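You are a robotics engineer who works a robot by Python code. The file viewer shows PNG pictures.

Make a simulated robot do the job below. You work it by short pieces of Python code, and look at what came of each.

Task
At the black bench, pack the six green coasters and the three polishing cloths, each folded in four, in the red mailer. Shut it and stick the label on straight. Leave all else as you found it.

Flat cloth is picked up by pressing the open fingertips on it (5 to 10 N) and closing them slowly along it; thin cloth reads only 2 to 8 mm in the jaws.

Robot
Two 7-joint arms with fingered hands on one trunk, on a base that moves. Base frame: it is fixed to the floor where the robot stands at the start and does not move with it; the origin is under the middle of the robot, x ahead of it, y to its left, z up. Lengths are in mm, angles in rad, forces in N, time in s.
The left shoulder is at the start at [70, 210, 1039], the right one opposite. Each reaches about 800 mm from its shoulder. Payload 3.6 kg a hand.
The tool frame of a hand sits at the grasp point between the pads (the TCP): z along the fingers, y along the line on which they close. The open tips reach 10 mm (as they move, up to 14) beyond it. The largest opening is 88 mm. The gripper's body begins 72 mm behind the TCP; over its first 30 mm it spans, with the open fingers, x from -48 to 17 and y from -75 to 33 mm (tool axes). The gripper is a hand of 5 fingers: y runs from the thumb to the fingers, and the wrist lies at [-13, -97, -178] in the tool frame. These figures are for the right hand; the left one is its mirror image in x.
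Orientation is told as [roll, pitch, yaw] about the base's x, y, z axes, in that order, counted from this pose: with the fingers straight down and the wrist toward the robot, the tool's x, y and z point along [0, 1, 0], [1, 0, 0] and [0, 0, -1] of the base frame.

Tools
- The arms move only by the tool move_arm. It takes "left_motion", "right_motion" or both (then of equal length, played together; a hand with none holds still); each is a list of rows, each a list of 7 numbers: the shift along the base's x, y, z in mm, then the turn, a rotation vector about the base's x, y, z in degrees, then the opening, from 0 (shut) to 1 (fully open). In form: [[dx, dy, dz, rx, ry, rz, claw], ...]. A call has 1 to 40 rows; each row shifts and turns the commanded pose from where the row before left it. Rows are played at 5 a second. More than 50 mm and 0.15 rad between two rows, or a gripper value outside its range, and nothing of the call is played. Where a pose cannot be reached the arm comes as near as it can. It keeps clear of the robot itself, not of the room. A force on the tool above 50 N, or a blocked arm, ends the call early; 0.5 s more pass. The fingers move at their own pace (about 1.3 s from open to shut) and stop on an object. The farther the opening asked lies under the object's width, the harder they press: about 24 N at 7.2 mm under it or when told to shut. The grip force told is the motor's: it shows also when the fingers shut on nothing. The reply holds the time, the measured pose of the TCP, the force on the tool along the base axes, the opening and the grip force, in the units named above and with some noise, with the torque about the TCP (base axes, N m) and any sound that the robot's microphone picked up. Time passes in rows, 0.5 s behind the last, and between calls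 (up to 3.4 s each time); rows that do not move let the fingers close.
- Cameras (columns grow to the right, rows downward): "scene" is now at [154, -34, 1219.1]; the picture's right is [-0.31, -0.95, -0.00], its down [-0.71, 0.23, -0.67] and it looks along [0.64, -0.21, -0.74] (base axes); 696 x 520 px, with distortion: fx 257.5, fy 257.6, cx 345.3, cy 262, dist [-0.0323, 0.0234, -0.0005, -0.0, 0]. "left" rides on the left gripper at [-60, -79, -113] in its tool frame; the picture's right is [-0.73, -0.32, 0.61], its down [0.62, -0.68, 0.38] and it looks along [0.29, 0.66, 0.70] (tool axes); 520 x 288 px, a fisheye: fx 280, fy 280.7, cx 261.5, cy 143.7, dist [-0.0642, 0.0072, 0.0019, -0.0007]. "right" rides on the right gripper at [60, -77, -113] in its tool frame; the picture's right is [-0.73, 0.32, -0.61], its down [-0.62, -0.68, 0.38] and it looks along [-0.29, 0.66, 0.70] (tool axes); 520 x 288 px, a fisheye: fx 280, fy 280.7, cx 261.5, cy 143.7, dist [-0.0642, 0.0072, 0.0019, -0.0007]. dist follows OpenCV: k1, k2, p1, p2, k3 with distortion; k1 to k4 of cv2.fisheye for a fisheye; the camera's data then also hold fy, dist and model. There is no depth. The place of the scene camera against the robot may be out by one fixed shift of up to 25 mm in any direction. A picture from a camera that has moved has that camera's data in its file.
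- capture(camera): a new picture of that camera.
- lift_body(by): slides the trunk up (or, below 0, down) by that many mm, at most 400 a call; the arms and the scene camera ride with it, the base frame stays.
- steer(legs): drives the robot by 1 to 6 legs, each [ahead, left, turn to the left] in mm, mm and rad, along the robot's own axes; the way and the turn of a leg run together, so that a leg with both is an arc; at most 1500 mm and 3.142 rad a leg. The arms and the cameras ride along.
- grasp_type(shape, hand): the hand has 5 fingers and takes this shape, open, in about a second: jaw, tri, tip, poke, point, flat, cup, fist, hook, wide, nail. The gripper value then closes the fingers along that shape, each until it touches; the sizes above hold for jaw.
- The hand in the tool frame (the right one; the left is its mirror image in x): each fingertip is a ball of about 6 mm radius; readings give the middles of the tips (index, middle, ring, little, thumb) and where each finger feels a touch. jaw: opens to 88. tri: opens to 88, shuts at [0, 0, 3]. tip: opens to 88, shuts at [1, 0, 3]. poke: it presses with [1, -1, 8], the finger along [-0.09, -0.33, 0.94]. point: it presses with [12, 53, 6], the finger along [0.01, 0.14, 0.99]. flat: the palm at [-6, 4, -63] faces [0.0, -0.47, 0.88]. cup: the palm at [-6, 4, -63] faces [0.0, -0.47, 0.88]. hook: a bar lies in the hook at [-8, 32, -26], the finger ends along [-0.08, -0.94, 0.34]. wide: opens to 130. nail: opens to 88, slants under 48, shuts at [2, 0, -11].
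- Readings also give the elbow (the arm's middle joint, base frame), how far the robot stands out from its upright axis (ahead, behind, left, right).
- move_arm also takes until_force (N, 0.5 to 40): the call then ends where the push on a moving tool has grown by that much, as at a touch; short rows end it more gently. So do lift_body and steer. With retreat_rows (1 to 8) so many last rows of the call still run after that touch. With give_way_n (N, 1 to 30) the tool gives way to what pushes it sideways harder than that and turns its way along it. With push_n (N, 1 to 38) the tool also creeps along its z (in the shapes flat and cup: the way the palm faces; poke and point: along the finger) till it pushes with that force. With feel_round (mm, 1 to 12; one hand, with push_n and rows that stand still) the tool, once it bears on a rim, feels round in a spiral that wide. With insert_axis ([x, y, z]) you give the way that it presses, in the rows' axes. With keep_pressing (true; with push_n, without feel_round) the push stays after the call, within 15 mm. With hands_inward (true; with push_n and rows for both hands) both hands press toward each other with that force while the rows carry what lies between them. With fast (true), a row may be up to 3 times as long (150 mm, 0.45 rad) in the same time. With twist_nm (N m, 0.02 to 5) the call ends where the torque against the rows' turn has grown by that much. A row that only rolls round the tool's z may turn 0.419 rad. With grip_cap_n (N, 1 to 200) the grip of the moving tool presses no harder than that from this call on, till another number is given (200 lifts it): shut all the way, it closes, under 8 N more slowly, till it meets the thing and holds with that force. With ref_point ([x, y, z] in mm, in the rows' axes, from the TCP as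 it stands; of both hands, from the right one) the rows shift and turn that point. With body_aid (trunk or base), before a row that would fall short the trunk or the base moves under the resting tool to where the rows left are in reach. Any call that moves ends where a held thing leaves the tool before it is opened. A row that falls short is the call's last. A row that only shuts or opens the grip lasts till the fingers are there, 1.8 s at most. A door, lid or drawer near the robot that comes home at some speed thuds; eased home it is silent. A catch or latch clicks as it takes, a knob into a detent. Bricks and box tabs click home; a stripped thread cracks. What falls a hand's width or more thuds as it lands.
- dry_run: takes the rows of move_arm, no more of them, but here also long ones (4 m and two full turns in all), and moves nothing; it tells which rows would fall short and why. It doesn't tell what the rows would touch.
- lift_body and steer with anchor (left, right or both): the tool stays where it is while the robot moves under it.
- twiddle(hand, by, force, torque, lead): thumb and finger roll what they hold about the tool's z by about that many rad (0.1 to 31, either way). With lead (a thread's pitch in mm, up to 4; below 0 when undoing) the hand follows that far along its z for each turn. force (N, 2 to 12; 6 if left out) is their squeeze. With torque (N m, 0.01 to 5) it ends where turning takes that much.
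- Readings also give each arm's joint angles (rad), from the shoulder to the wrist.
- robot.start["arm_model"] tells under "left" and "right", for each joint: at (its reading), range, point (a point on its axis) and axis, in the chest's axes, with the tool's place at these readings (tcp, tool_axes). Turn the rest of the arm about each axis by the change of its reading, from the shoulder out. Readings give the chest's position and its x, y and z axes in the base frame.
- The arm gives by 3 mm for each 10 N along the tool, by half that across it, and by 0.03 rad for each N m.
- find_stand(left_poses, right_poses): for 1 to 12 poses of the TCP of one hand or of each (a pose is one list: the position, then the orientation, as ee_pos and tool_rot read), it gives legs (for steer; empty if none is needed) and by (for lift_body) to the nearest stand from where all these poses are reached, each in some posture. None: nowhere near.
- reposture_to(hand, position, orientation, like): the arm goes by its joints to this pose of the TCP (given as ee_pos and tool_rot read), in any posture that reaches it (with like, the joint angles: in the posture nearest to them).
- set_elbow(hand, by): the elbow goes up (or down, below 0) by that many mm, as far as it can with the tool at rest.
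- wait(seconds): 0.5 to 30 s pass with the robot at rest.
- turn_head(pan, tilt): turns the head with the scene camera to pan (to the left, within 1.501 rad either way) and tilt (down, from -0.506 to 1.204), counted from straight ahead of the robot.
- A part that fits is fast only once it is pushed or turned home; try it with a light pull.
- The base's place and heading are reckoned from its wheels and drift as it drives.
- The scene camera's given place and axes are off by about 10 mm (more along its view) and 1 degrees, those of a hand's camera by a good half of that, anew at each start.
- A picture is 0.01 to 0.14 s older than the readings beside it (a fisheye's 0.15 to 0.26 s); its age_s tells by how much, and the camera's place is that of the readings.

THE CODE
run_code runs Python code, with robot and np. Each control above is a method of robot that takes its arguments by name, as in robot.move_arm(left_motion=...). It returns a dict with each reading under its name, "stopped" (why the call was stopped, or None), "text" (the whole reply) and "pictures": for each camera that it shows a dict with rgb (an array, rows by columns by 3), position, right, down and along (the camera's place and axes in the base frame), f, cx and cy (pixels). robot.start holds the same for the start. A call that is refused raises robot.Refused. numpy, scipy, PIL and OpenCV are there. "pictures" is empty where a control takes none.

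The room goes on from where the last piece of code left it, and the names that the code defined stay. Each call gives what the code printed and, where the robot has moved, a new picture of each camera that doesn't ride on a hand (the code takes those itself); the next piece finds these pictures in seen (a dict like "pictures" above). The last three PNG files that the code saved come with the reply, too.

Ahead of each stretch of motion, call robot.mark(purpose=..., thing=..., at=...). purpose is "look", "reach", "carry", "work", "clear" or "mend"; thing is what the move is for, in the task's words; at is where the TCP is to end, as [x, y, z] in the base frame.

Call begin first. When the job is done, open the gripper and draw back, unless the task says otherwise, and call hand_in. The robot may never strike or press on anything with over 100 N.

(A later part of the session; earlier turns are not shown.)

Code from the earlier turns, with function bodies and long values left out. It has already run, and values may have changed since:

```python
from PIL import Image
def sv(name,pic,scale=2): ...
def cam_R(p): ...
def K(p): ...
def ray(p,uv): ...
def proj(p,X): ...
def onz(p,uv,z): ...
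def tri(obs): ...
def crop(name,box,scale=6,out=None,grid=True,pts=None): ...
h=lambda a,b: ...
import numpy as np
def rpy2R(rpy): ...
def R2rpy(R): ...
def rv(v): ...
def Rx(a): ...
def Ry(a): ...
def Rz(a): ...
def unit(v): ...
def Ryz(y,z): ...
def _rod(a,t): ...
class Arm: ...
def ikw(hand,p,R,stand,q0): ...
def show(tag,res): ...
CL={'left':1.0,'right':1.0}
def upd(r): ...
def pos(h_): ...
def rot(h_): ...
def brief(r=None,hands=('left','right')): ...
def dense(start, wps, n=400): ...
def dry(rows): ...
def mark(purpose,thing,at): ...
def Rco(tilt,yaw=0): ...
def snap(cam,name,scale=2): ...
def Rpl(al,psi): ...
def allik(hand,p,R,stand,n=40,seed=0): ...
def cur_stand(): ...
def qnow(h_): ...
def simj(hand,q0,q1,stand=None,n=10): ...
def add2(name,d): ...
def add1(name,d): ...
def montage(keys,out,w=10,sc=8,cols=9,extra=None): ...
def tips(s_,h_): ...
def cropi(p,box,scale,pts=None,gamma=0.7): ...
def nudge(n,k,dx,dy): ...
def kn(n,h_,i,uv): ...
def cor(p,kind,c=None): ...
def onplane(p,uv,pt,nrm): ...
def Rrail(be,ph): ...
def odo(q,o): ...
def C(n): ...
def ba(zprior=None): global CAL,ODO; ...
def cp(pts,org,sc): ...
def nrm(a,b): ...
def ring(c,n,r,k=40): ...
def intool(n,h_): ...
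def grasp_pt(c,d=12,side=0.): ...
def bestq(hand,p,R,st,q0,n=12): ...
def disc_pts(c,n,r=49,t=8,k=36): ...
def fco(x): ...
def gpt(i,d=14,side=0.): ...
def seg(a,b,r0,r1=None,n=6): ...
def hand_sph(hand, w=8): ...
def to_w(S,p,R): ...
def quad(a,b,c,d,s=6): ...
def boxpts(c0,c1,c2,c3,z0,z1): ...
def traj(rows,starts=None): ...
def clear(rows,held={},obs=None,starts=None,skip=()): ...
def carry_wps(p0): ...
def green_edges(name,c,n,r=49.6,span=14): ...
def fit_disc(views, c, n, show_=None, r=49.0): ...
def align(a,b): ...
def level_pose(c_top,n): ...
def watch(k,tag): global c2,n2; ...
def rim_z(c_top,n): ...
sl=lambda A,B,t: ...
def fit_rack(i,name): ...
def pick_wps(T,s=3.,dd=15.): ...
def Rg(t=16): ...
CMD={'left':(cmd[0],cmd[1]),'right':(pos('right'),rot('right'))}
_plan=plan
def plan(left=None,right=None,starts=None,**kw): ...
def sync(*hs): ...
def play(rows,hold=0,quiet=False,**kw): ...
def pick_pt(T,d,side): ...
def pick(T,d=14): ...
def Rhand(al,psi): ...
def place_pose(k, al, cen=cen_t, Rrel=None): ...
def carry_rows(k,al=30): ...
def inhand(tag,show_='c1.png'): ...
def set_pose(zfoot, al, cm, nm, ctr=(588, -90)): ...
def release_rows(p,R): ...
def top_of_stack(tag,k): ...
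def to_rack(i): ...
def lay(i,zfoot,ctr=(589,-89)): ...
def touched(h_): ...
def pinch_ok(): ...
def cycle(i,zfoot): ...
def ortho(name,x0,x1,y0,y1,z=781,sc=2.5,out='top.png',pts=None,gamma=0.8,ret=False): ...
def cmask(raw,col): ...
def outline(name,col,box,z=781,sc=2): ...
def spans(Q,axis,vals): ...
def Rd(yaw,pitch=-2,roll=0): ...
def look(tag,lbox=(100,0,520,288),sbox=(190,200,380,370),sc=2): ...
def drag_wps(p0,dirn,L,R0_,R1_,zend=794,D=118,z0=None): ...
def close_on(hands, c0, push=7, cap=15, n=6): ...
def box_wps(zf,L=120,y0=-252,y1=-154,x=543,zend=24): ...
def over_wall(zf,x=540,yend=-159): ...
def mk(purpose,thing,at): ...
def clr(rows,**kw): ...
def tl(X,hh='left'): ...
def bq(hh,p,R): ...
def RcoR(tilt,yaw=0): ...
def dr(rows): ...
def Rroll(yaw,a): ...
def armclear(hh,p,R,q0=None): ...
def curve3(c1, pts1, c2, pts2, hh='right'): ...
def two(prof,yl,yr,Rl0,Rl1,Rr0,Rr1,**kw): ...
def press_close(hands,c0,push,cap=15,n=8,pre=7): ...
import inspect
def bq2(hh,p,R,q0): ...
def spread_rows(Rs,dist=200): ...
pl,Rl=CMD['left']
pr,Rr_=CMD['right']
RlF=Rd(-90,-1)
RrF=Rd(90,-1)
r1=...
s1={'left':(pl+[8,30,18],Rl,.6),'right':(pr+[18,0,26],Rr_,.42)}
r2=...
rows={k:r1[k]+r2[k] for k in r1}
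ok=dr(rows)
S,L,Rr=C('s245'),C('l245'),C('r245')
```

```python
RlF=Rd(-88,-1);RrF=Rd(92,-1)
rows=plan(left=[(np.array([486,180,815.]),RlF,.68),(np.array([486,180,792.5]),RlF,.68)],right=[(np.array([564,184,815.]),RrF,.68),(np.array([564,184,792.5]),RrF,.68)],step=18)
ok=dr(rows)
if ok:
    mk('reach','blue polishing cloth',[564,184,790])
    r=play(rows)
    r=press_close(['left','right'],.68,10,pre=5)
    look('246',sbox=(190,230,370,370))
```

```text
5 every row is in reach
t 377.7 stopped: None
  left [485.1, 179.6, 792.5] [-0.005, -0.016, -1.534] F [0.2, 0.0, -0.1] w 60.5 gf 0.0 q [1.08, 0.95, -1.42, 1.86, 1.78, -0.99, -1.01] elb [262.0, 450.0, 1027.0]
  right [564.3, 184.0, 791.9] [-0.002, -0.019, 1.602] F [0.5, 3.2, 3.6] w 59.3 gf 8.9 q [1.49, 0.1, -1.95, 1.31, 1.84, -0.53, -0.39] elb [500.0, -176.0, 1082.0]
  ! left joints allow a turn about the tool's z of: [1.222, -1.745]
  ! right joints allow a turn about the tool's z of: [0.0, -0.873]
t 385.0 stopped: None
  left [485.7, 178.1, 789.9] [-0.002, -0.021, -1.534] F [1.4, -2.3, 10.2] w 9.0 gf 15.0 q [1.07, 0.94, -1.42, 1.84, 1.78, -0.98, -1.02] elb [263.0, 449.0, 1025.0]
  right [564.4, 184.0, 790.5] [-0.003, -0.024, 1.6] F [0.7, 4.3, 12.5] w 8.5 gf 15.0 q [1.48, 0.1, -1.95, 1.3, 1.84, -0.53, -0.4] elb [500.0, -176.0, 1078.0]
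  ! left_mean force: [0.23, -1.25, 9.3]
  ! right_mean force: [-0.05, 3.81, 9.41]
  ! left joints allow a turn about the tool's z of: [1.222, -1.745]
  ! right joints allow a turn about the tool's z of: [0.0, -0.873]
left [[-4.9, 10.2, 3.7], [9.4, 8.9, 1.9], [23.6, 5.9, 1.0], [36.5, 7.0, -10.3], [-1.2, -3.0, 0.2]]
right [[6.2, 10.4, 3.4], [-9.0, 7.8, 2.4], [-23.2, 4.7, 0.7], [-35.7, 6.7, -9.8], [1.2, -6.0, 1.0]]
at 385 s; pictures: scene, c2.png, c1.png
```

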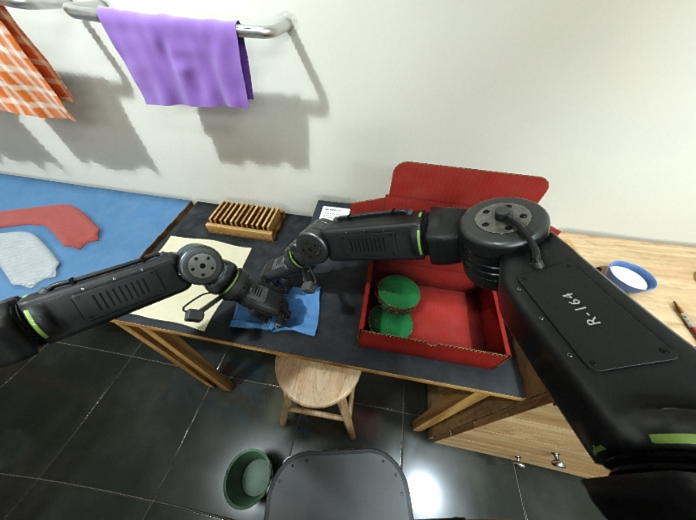

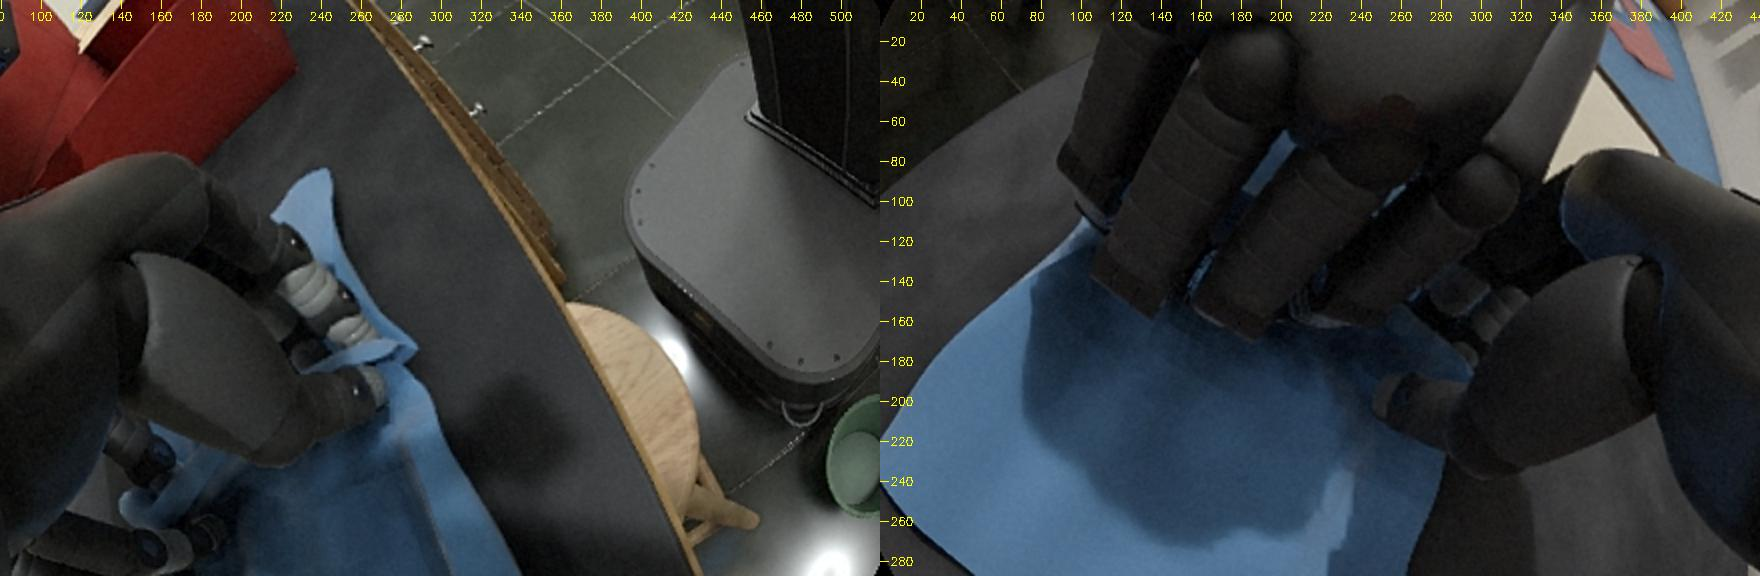

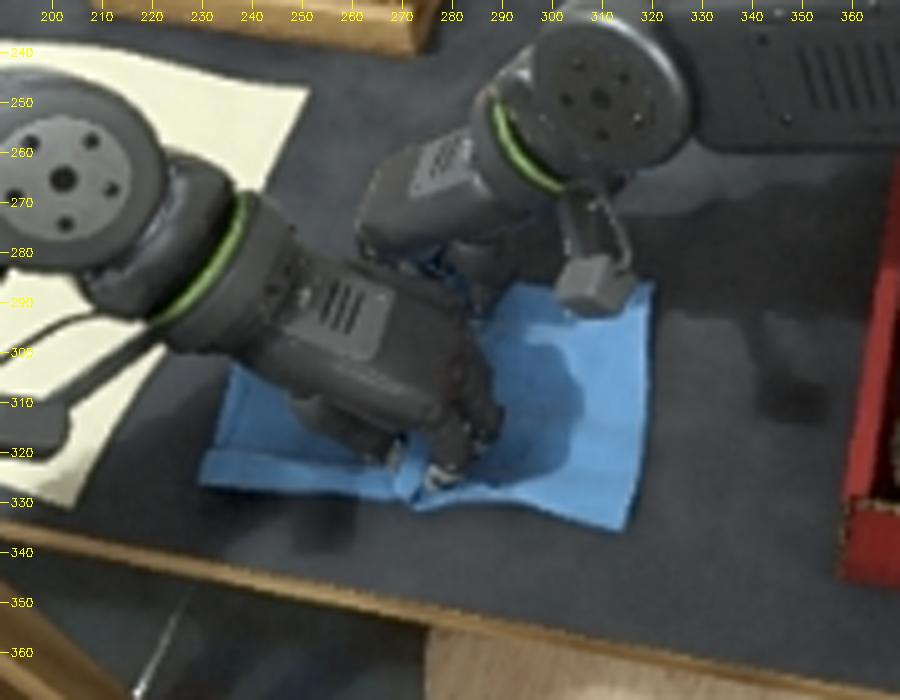

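```python
sync('left','right')
mk('work','blue polishing cloth',[564,184,915])
dz=[2,3,5,9,14,18,20,20,18,12,6]
r=play({'left_motion':[[0,0,d,0,0,0,0] for d in dz],'right_motion':[[0,0,d,0,0,0,0] for d in dz]},hold=2,grip_cap_n=18)
look('247',sbox=(190,230,370,370))
```

```text
left is off its command by [-0.3  1.3 -5.2]
   right is off its command by [-0.1  0.  -4.1]
t 387.8 stopped: None
  left [485.4, 179.4, 911.7] [-0.005, -0.016, -1.534] F [1.0, -0.1, -1.9] w 5.3 gf 18.0 q [1.28, 1.0, -1.3, 1.97, 1.91, -1.18, -0.84] elb [264.0, 461.0, 1071.0]
  right [564.3, 184.0, 913.4] [-0.002, -0.019, 1.602] F [-0.8, 2.8, 2.0] w 2.5 gf 18.0 q [1.71, 0.17, -1.84, 1.44, 1.92, -0.69, -0.3] elb [503.0, -194.0, 1152.0]
  ! left_mean force: [0.91, -0.06, -1.65]
  ! right_mean force: [-0.52, 3.04, 1.76]
  ! left joints allow a turn about the tool's z of: [1.222, -2.793]
  ! right joints allow a turn about the tool's z of: [0.349, -0.873]
at 389 s; pictures: scene, c2.png, c1.png
```

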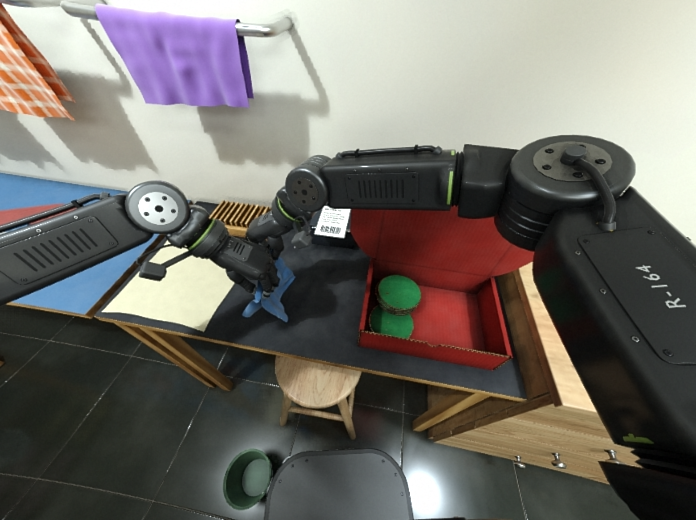

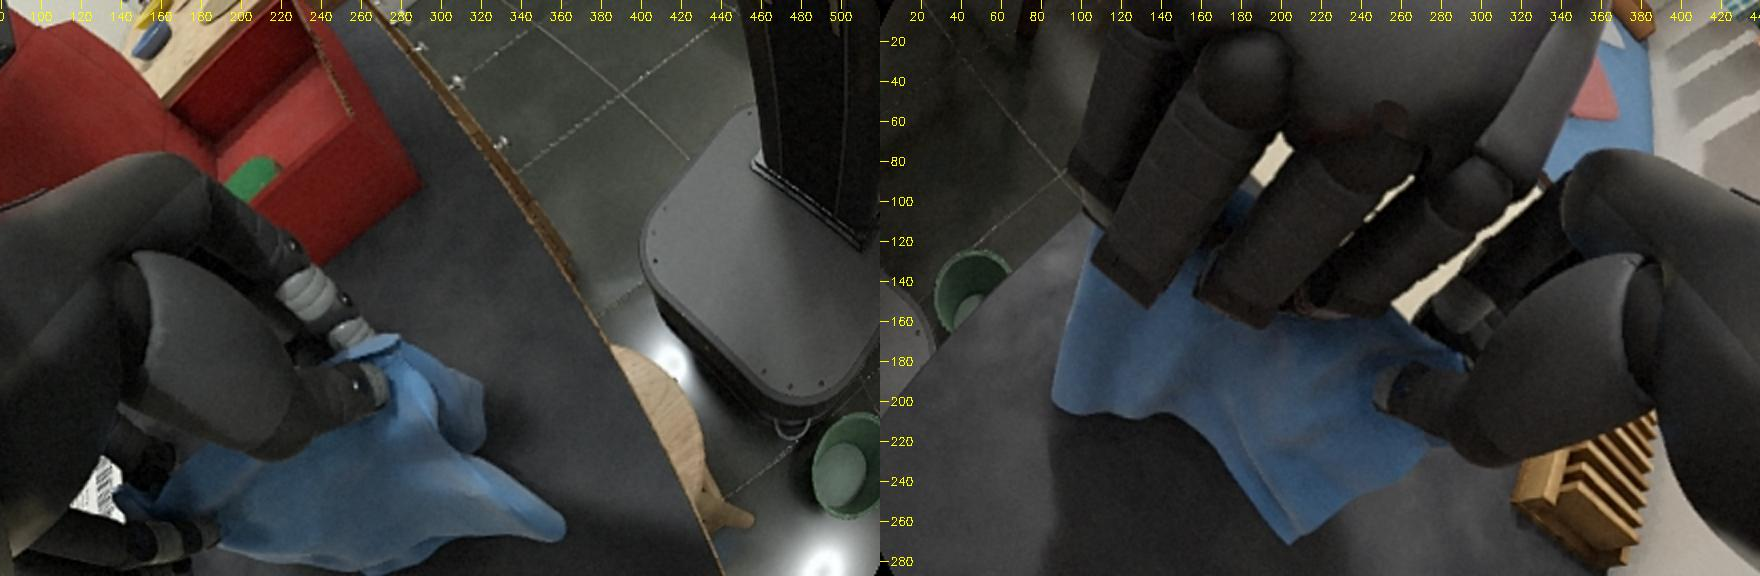

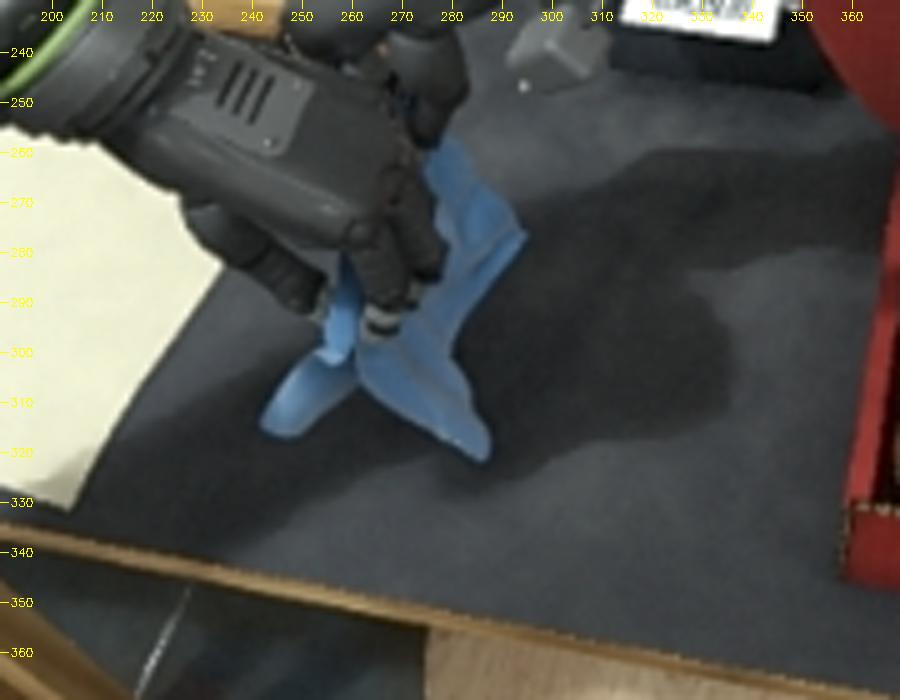

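```python
snap('left','l248',0);snap('right','r248',0);snap('scene','s248',0)
S,L,Rr=C('s248'),C('l248'),C('r248')
Image.fromarray(cropi('s248',(232,245,305,330),10,None,.8)).save('c1.png')
Image.fromarray(cropi('r248',(70,110,310,288),5,None,.6)).save('c2.png')
Image.fromarray(cropi('l248',(120,150,380,288),5,None,.6)).save('c3.png')
print('RN',tri([(S,(286.5,321.5)),(Rr,(88,204))]),'RF',tri([(S,(294.5,276)),(Rr,(204,271))]),'LN',tri([(S,(243,316)),(L,(361,266))]))
```

```text
RN (array([489. , 148. , 792.1]), array([1.3, 1.3])) RF (array([593.9, 154.8, 818.4]), array([0.4, 0.4])) LN (array([472.5, 229.7, 830.3]), array([2.2, 2.2]))
at 389 s; pictures: c1.png, c2.png, c3.png
```

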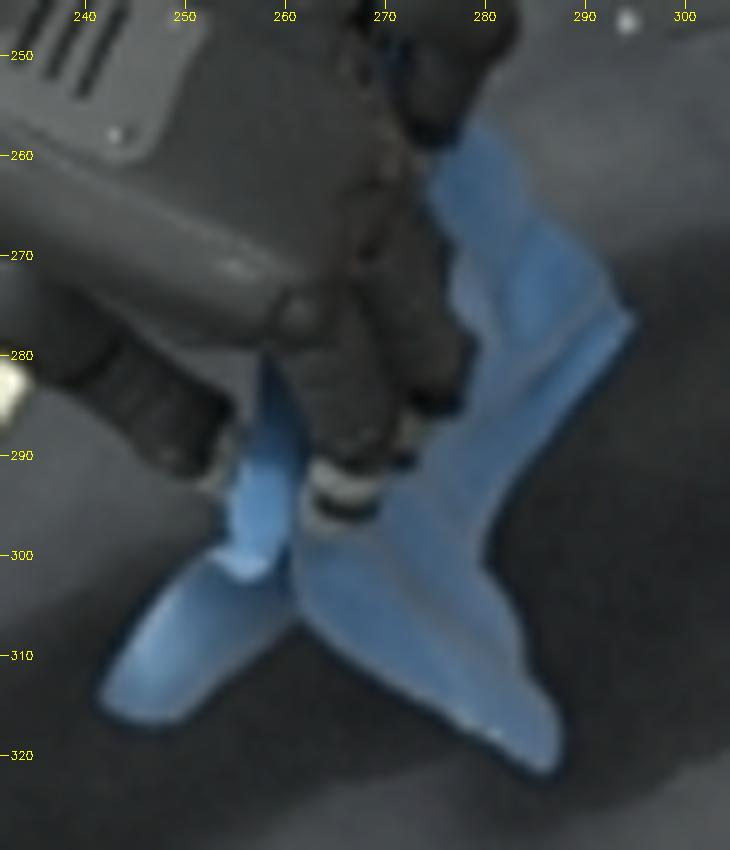

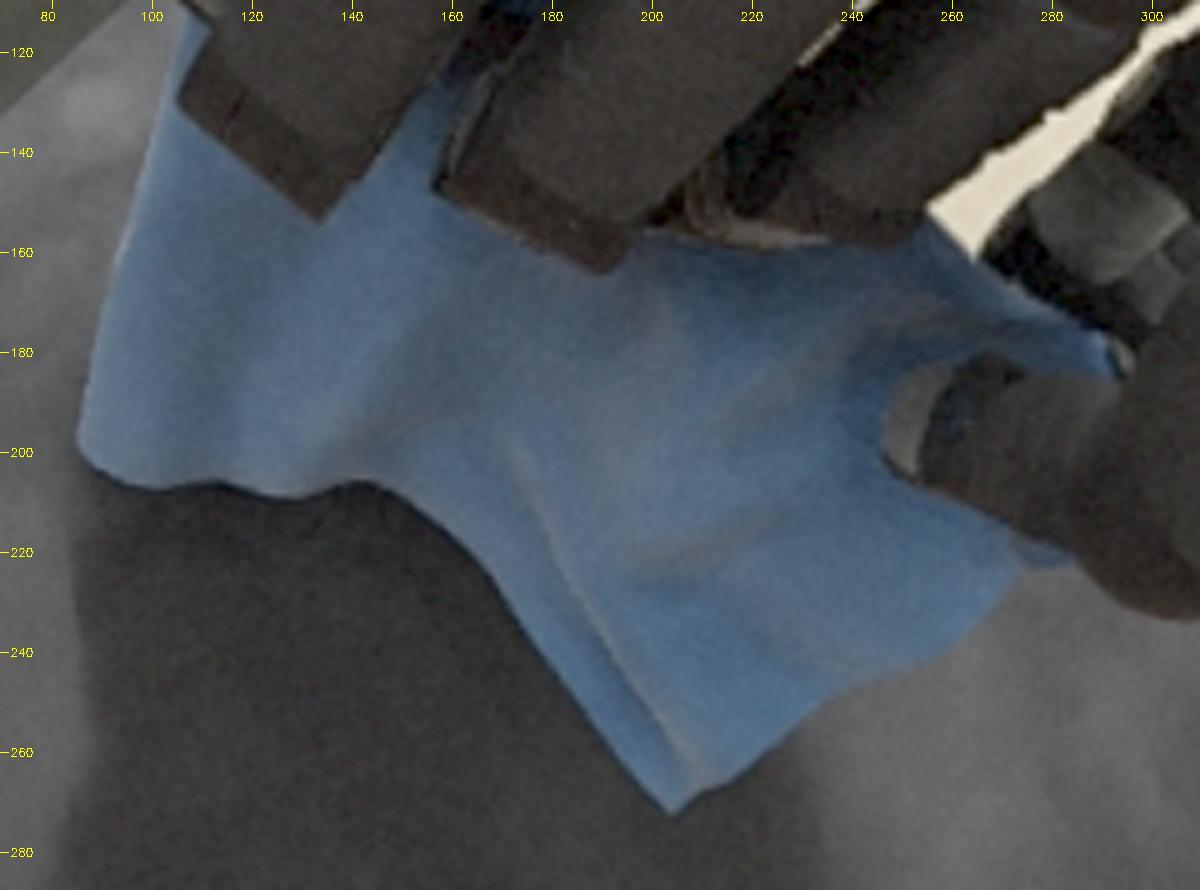

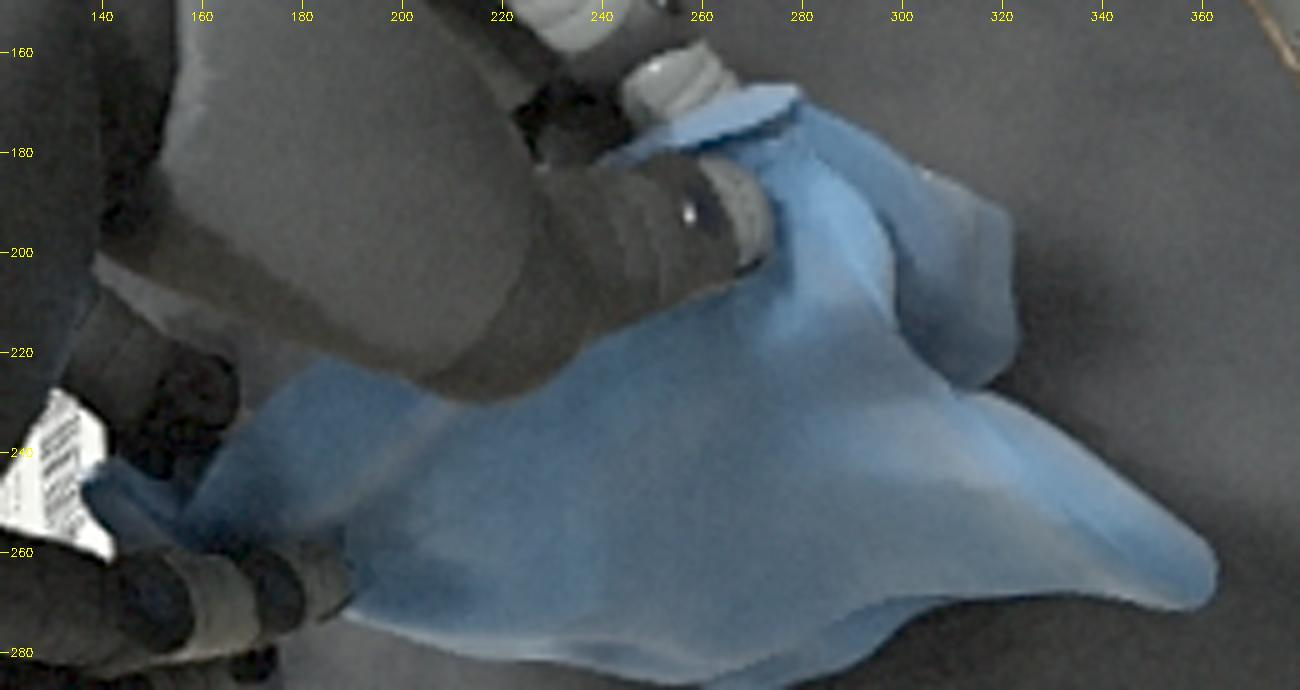

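```python
look('n0',None) if False else None
print(pos('left'),pos('right'),CL,CMD)
```

```text
[485.4 179.4 911.7] [564.3 184.  913.4] {'left': 0.0, 'right': 0.0} {'left': (array([485.7, 178.1, 916.9]), array([[ 1.  ,  0.04, -0.  ],
       [ 0.04, -1.  , -0.02],
       [-0.  ,  0.02, -1.  ]])), 'right': (array([564.4, 184. , 917.5]), array([[-1.  , -0.03,  0.  ],
       [-0.03,  1.  ,  0.02],
       [-0.  ,  0.02, -1.  ]]))}
at 389 s; pictures: none, as the robot has not moved
```

```python
look('n0',sbox=(190,200,400,380))
Image.fromarray(cropi('sn0',(0,0,696,520),2,None,0.9)).save('c3.png')
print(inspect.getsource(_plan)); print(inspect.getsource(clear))
```

```text
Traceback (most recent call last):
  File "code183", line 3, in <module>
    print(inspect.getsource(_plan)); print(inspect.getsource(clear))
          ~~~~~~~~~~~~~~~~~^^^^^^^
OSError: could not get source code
at 389 s; pictures: c2.png, c1.png, c3.png
```

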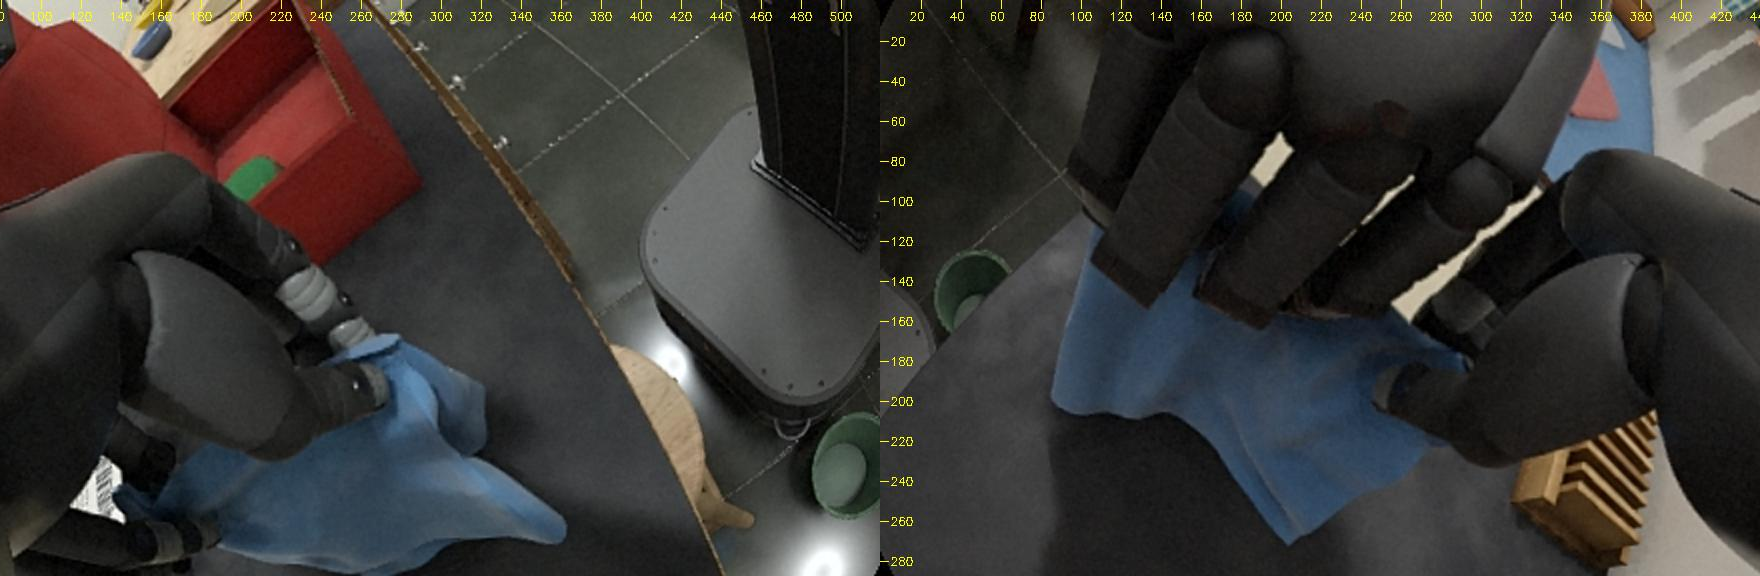

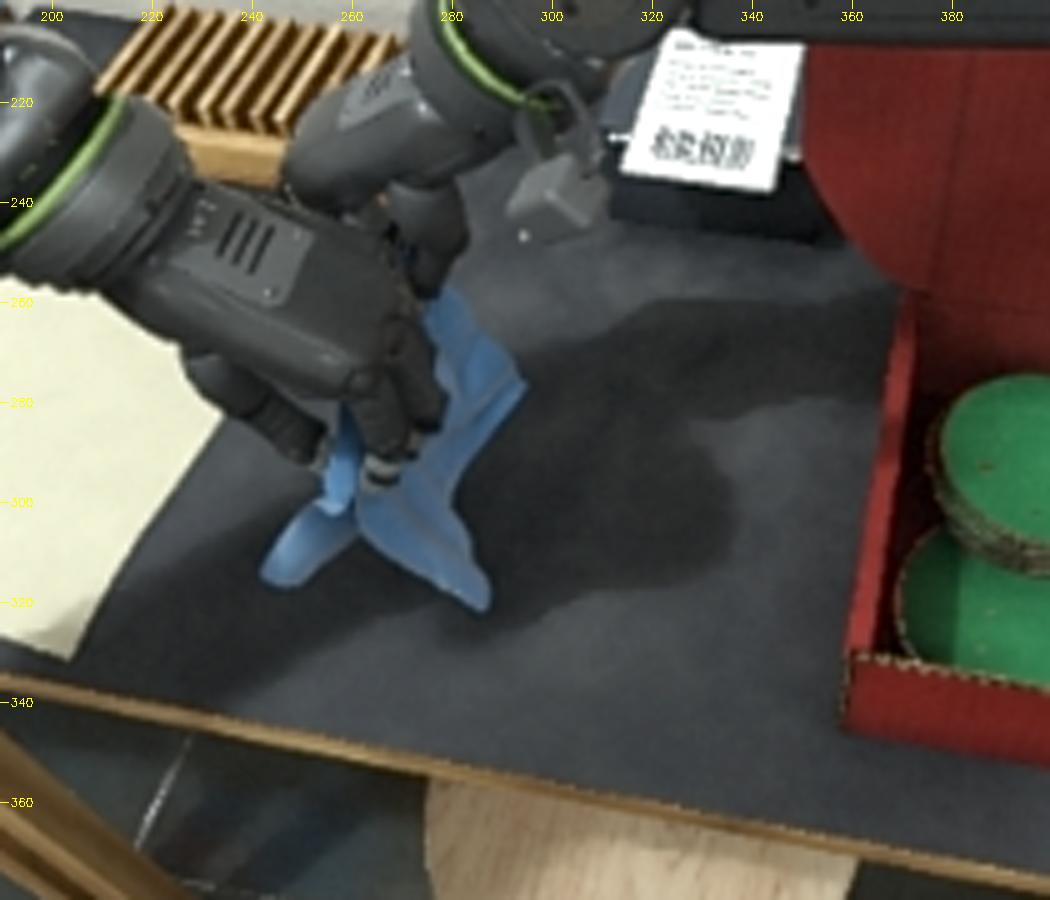

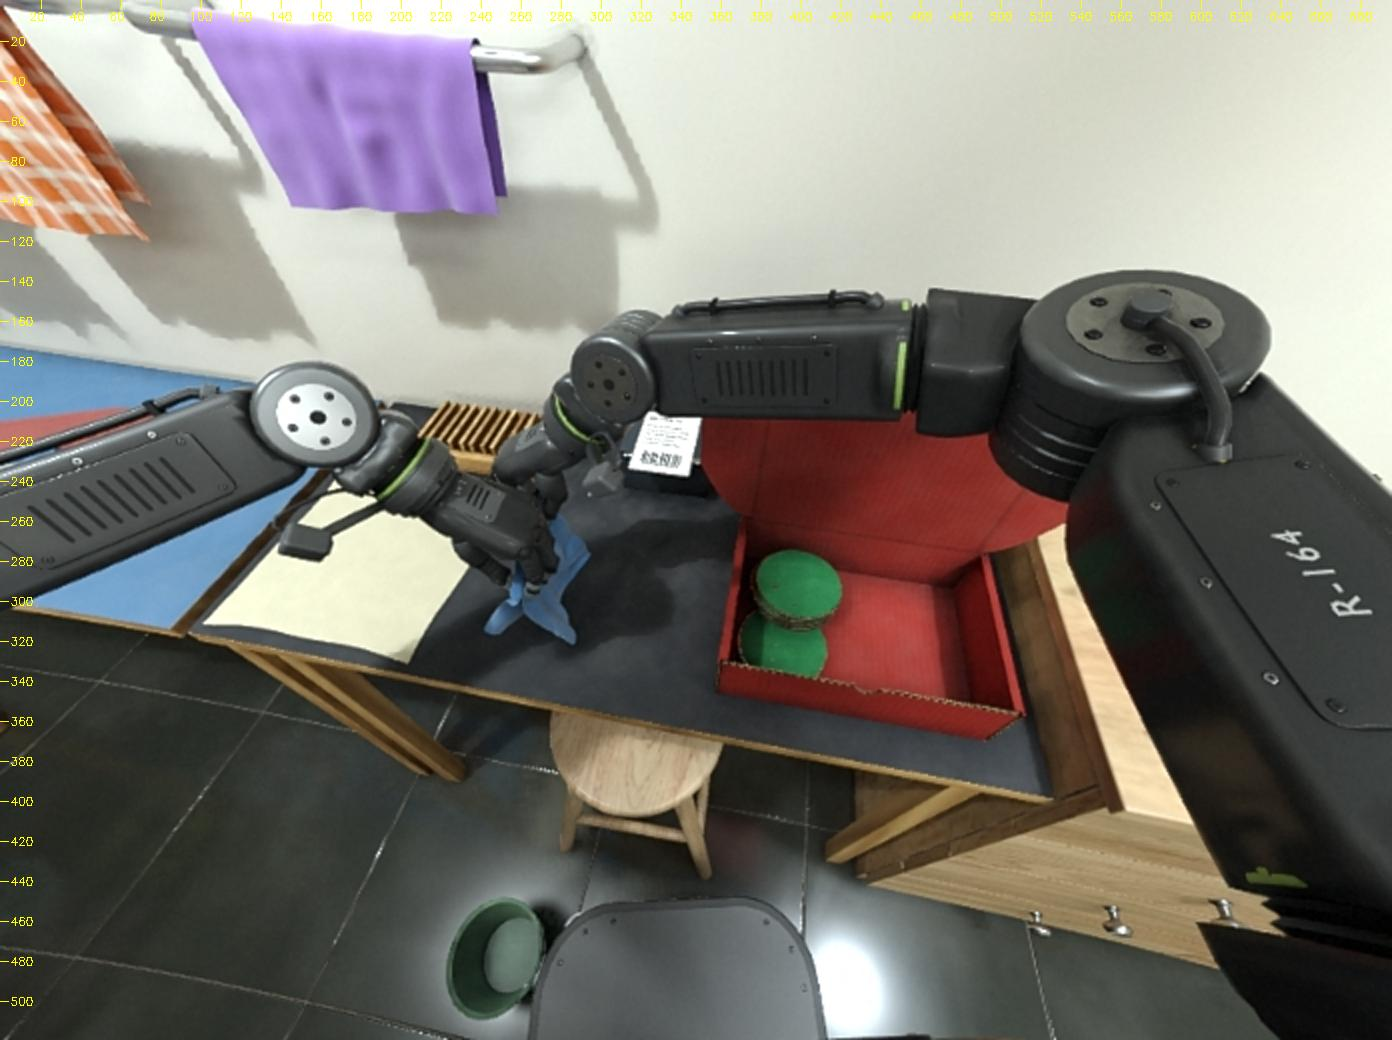

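```python
sync()
RLm=Rd(-92.7,-1);RRm=Rd(87.3,-1)
def two(xl,y,z,sep=78.5,c=0):
    d=np.array([np.cos(np.radians(-2.7)),np.sin(np.radians(-2.7)),0])
    pl=np.array([xl,y,z],float);return (pl,RLm,c),(pl+d*sep,RRm,c)
path=[(494,70,918),(492,-15,905),(489,-80,882),(487,-130,864),(485,-178,840),(484,-212,816)]
W=[two(*p) for p in path]
rows=plan(left=[w[0] for w in W],right=[w[1] for w in W],step=18)
print(dr(rows));clr(rows)
print(W[-1])
```

```text
25 every row is in reach
True
   near ('right', 'box') 13 mm at row 25 [558.0, -258.0, 863.0]
   near ('right', 'lid') 14 mm at row 25 [571.0, -316.0, 992.0]
   near ('left', 'box') 15 mm at row 25 [484.0, -169.0, 863.0]
   near ('left', 'right') 16 mm at row 5 [525.0, 104.0, 989.0]
   near ('left', 'bench') 27 mm at row 25 [493.0, -217.0, 813.0]
   near ('right', 'bench') 27 mm at row 25 [572.0, -211.0, 813.0]
{'l:box': (15, 25), 'l:bench': (27, 25), 'r:box': (13, 25), 'r:lid': (14, 25), 'r:bench': (27, 25), 'r:stack': (33, 21), 'l:right': (16, 5)}
((array([ 484., -212.,  816.]), array([[ 1.  , -0.05, -0.  ],
       [-0.05, -1.  , -0.02],
       [ 0.  ,  0.02, -1.  ]]), 0), (array([ 562.41, -215.7 ,  816.  ]), array([[-1.  ,  0.05,  0.  ],
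       [ 0.05,  1.  ,  0.02],
       [ 0.  ,  0.02, -1.  ]]), 0))
at 389 s; pictures: scene
```

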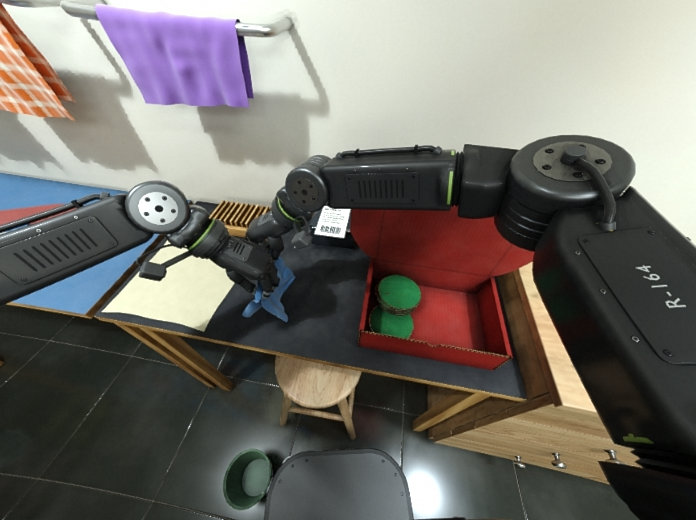

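```python
mk('carry','blue polishing cloth',(484,-212,816))
rows=plan(left=[w[0] for w in W[:3]],right=[w[1] for w in W[:3]],step=18)
r=play(rows)
look('n1',sbox=(330,220,520,380))
```

```text
t 393.6 stopped: None
  left [489.7, -80.3, 882.1] [0.0, -0.017, -1.614] F [-0.1, -0.4, -1.2] w 5.3 gf 18.2 q [1.31, 0.27, -1.48, 1.79, 1.54, -1.01, -0.34] elb [405.0, 295.0, 1045.0]
  right [567.4, -84.0, 882.1] [0.002, -0.021, 1.525] F [-0.2, 2.5, 1.7] w 2.5 gf 18.1 q [1.72, 0.98, -1.95, 1.96, 1.91, -0.7, -0.59] elb [429.0, -428.0, 1137.0]
  ! left joints allow a turn about the tool's z of: [1.222, -2.269]
  ! right joints allow a turn about the tool's z of: [1.396, -1.745]
at 394 s; pictures: scene, c2.png, c1.png
```

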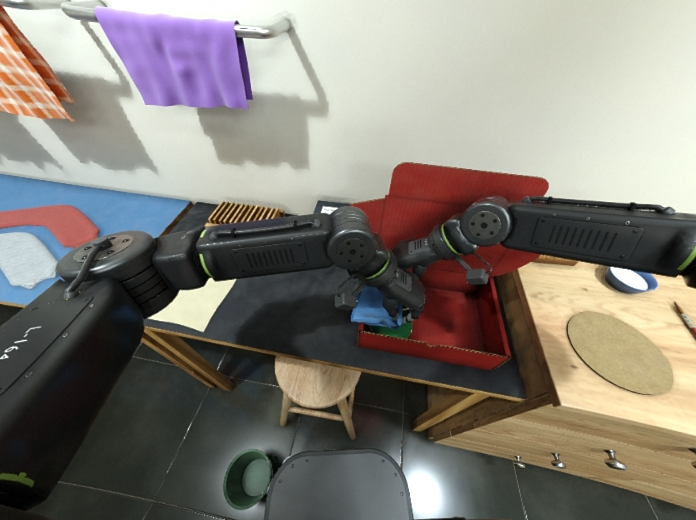

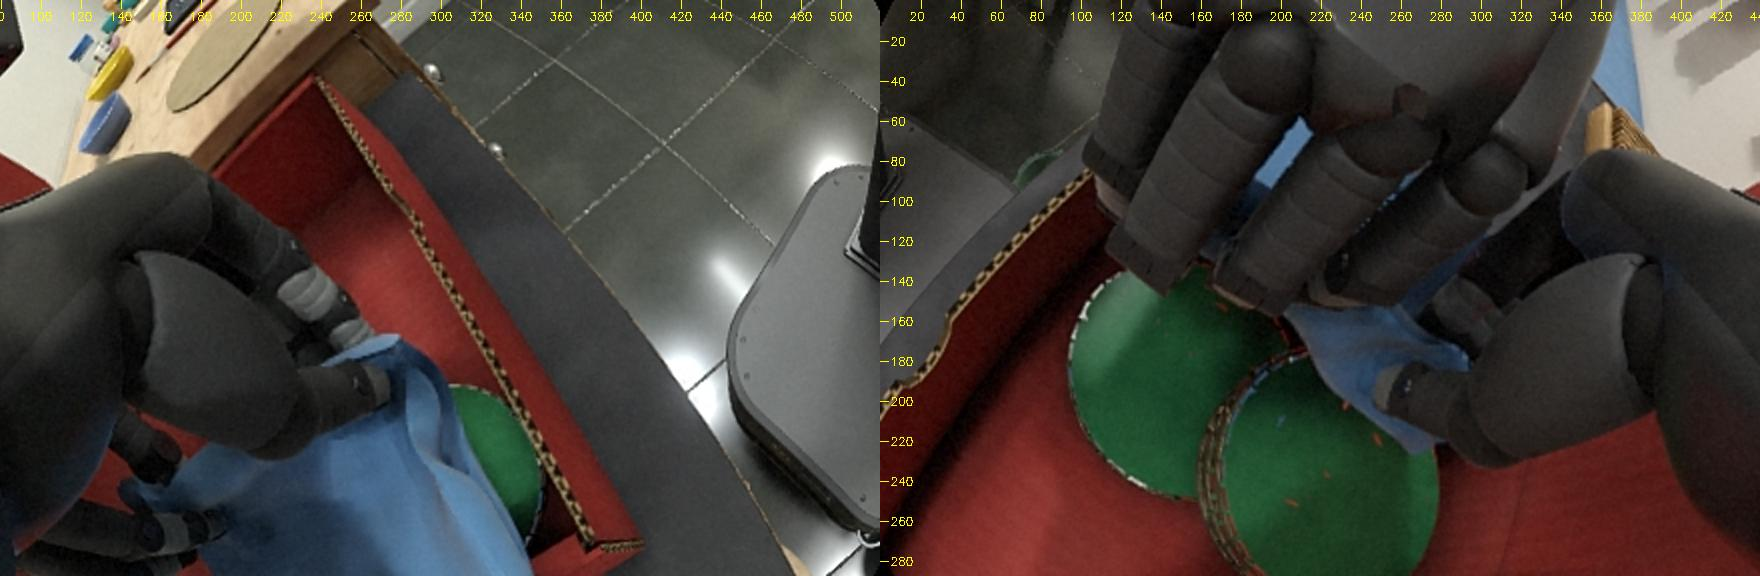

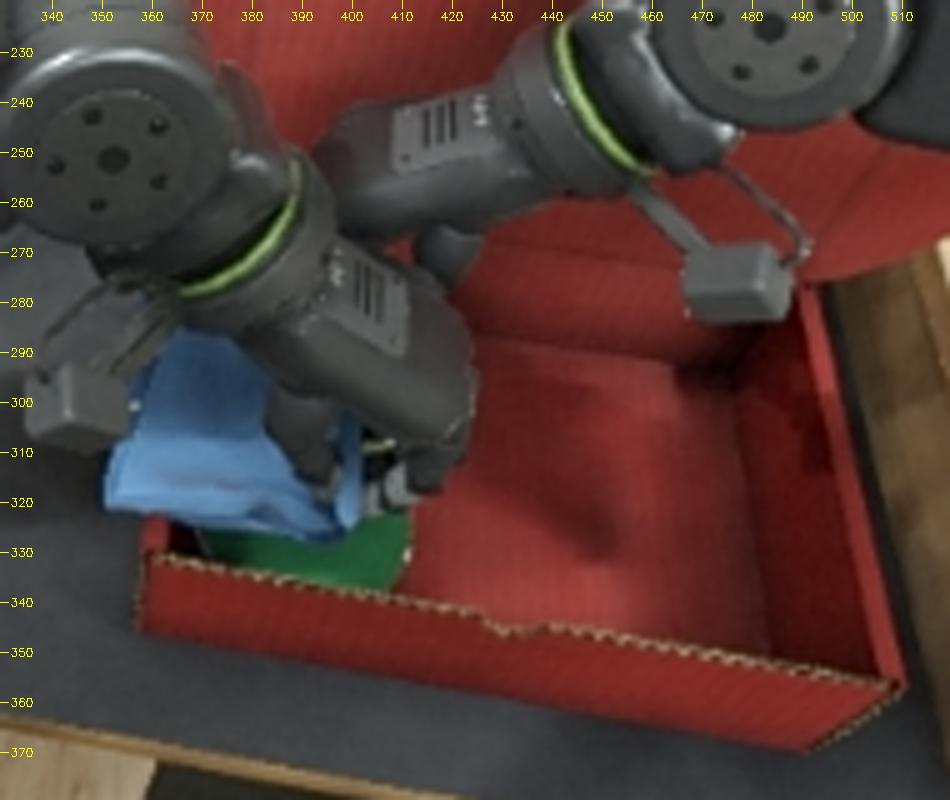

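```python
path2=[(488,-115,862),(486,-150,845),(485,-185,829),(484,-213,815)]
W2=[two(*p) for p in path2]
rows=plan(left=[w[0] for w in W2],right=[w[1] for w in W2],step=18)
ok=dr(rows);clr(rows)
if ok:
    r=play(rows)
    look('n2',sbox=(330,220,520,380))
```

```text
10 every row is in reach
   near ('right', 'box') 12 mm at row 10 [559.0, -260.0, 862.0]
   near ('right', 'lid') 14 mm at row 10 [571.0, -318.0, 991.0]
   near ('left', 'box') 16 mm at row 10 [485.0, -170.0, 862.0]
   near ('left', 'right') 16 mm at row 1 [522.0, -88.0, 952.0]
   near ('right', 'stack') 25 mm at row 5 [574.0, -147.0, 843.0]
   near ('left', 'bench') 26 mm at row 10 [493.0, -219.0, 812.0]
   near ('right', 'bench') 26 mm at row 10 [572.0, -212.0, 812.0]
{'l:box': (16, 10), 'l:bench': (26, 10), 'r:box': (12, 10), 'r:lid': (14, 10), 'r:bench': (26, 10), 'r:stack': (25, 5), 'l:right': (16, 1)}
t 396.1 stopped: None
  left [484.4, -213.5, 815.1] [0.0, -0.016, -1.614] F [0.0, 0.3, -1.1] w 5.3 gf 17.3 q [1.21, -0.14, -1.59, 1.39, 1.4, -0.9, -0.32] elb [413.0, 167.0, 1012.0]
  right [562.1, -217.6, 814.9] [0.002, -0.023, 1.525] F [0.3, 3.6, 2.0] w 2.5 gf 17.7 q [1.54, 1.29, -1.95, 1.87, 2.08, -0.77, -1.11] elb [358.0, -488.0, 1105.0]
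  ! left joints allow a turn about the tool's z of: [0.698, -1.396]
  ! right joints allow a turn about the tool's z of: [0.524, -2.443]
at 396 s; pictures: scene, c2.png, c1.png
```

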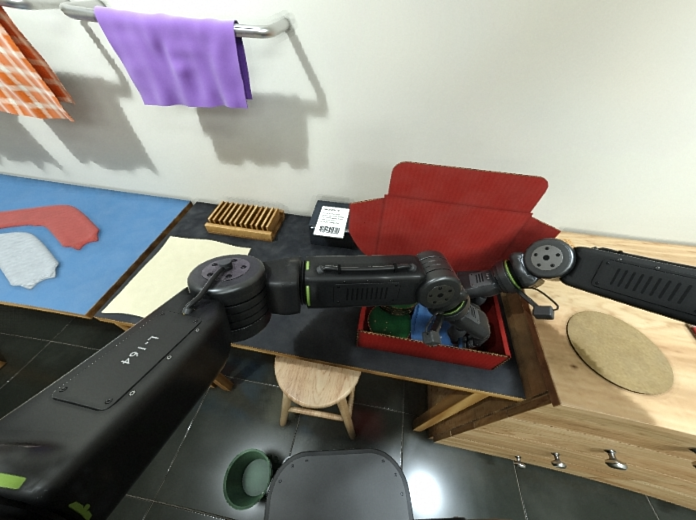

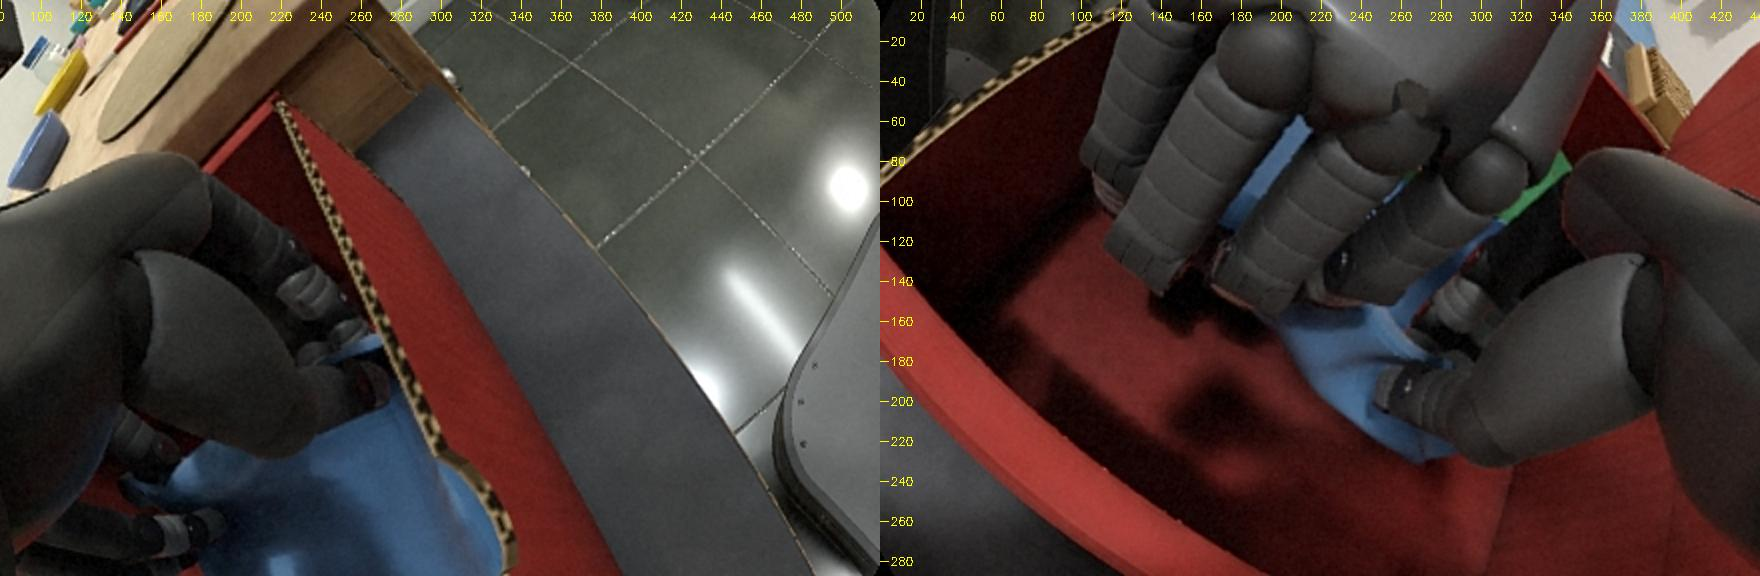

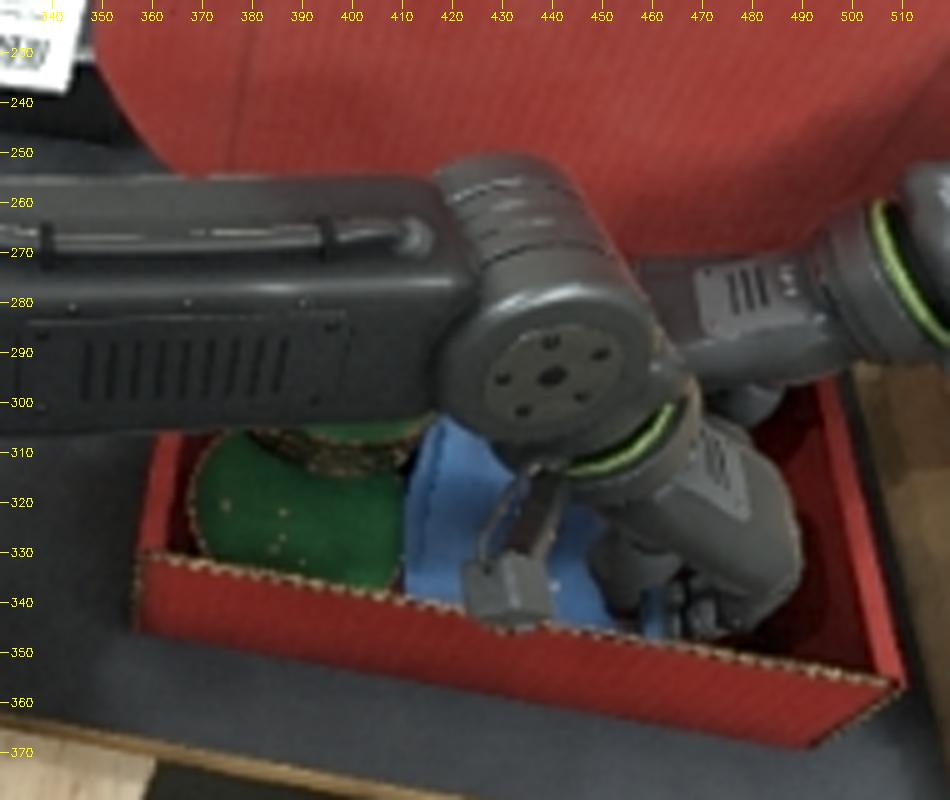

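```python
pl,pr=CMD['left'][0].copy(),CMD['right'][0].copy()
Lw=[(pl+[0,-1,0],RLm,.14),(pl+[0,-2,6],RLm,.28),(pl+[0,-2,40],RLm,.34),(pl+[-2,5,85],RLm,.4),(np.array([470,-110,935.]),RLm,.45),(np.array([480,40,950.]),Rd(-80),.5)]
Rw=[(pr+[0,0,0],RRm,.13),(pr+[0,0,6],RRm,.26),(pr+[0,0,40],RRm,.32),(pr+[-2,2,85],RRm,.34),(pr+[-6,4,110],RRm,.35),(pr+[-12,6,125],RRm,.35)]
rows=plan(left=Lw,right=Rw,step=30)
print(np.array(rows['left_motion']).round(2))
ok=dr(rows);clr(rows)
```

```text
[[ 0.   -0.73  0.   -0.   -0.   -0.    0.1 ]
 [ 0.   -1.26  5.22 -0.   -0.   -0.    0.27]
 [ 0.   -0.01 26.    0.    0.    0.    0.33]
 [-0.49  1.52 30.67  0.    0.    0.    0.37]
 [-1.64  6.03 24.05  0.    0.    0.    0.4 ]
 [-3.18 16.79 12.57  0.    0.    0.    0.41]
 [-4.3  28.1  10.18  0.    0.    0.    0.43]
 [-3.48 31.87  7.6   0.    0.    0.    0.44]
 [-0.86 28.58  4.91 -0.05 -0.    0.69  0.45]
 [ 0.94 27.15  3.48 -0.18 -0.01  2.33  0.46]
 [ 1.81 27.54  2.78 -0.18 -0.01  2.33  0.47]
 [ 2.3  27.76  2.38 -0.18 -0.01  2.33  0.48]
 [ 2.43 27.82  2.27 -0.18 -0.01  2.33  0.49]
 [ 1.68 20.8   1.82 -0.14 -0.01  1.75  0.5 ]
 [ 0.78 11.04  1.06 -0.07 -0.    0.93  0.5 ]]
15 every row is in reach
   near ('right', 'box') 11 mm at row 1 [558.0, -261.0, 862.0]
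   near ('right', 'lid') 14 mm at row 1 [571.0, -319.0, 991.0]
   near ('left', 'box') 15 mm at row 1 [484.0, -171.0, 862.0]
   near ('left', 'right') 16 mm at row 4 [516.0, -217.0, 950.0]
   near ('right', 'bench') 26 mm at row 1 [572.0, -209.0, 812.0]
   near ('left', 'bench') 26 mm at row 1 [493.0, -224.0, 812.0]
{'l:box': (15, 1), 'l:bench': (26, 1), 'r:box': (11, 1), 'r:lid': (14, 1), 'r:bench': (26, 1), 'l:right': (16, 4)}
at 396 s; pictures: scene
```

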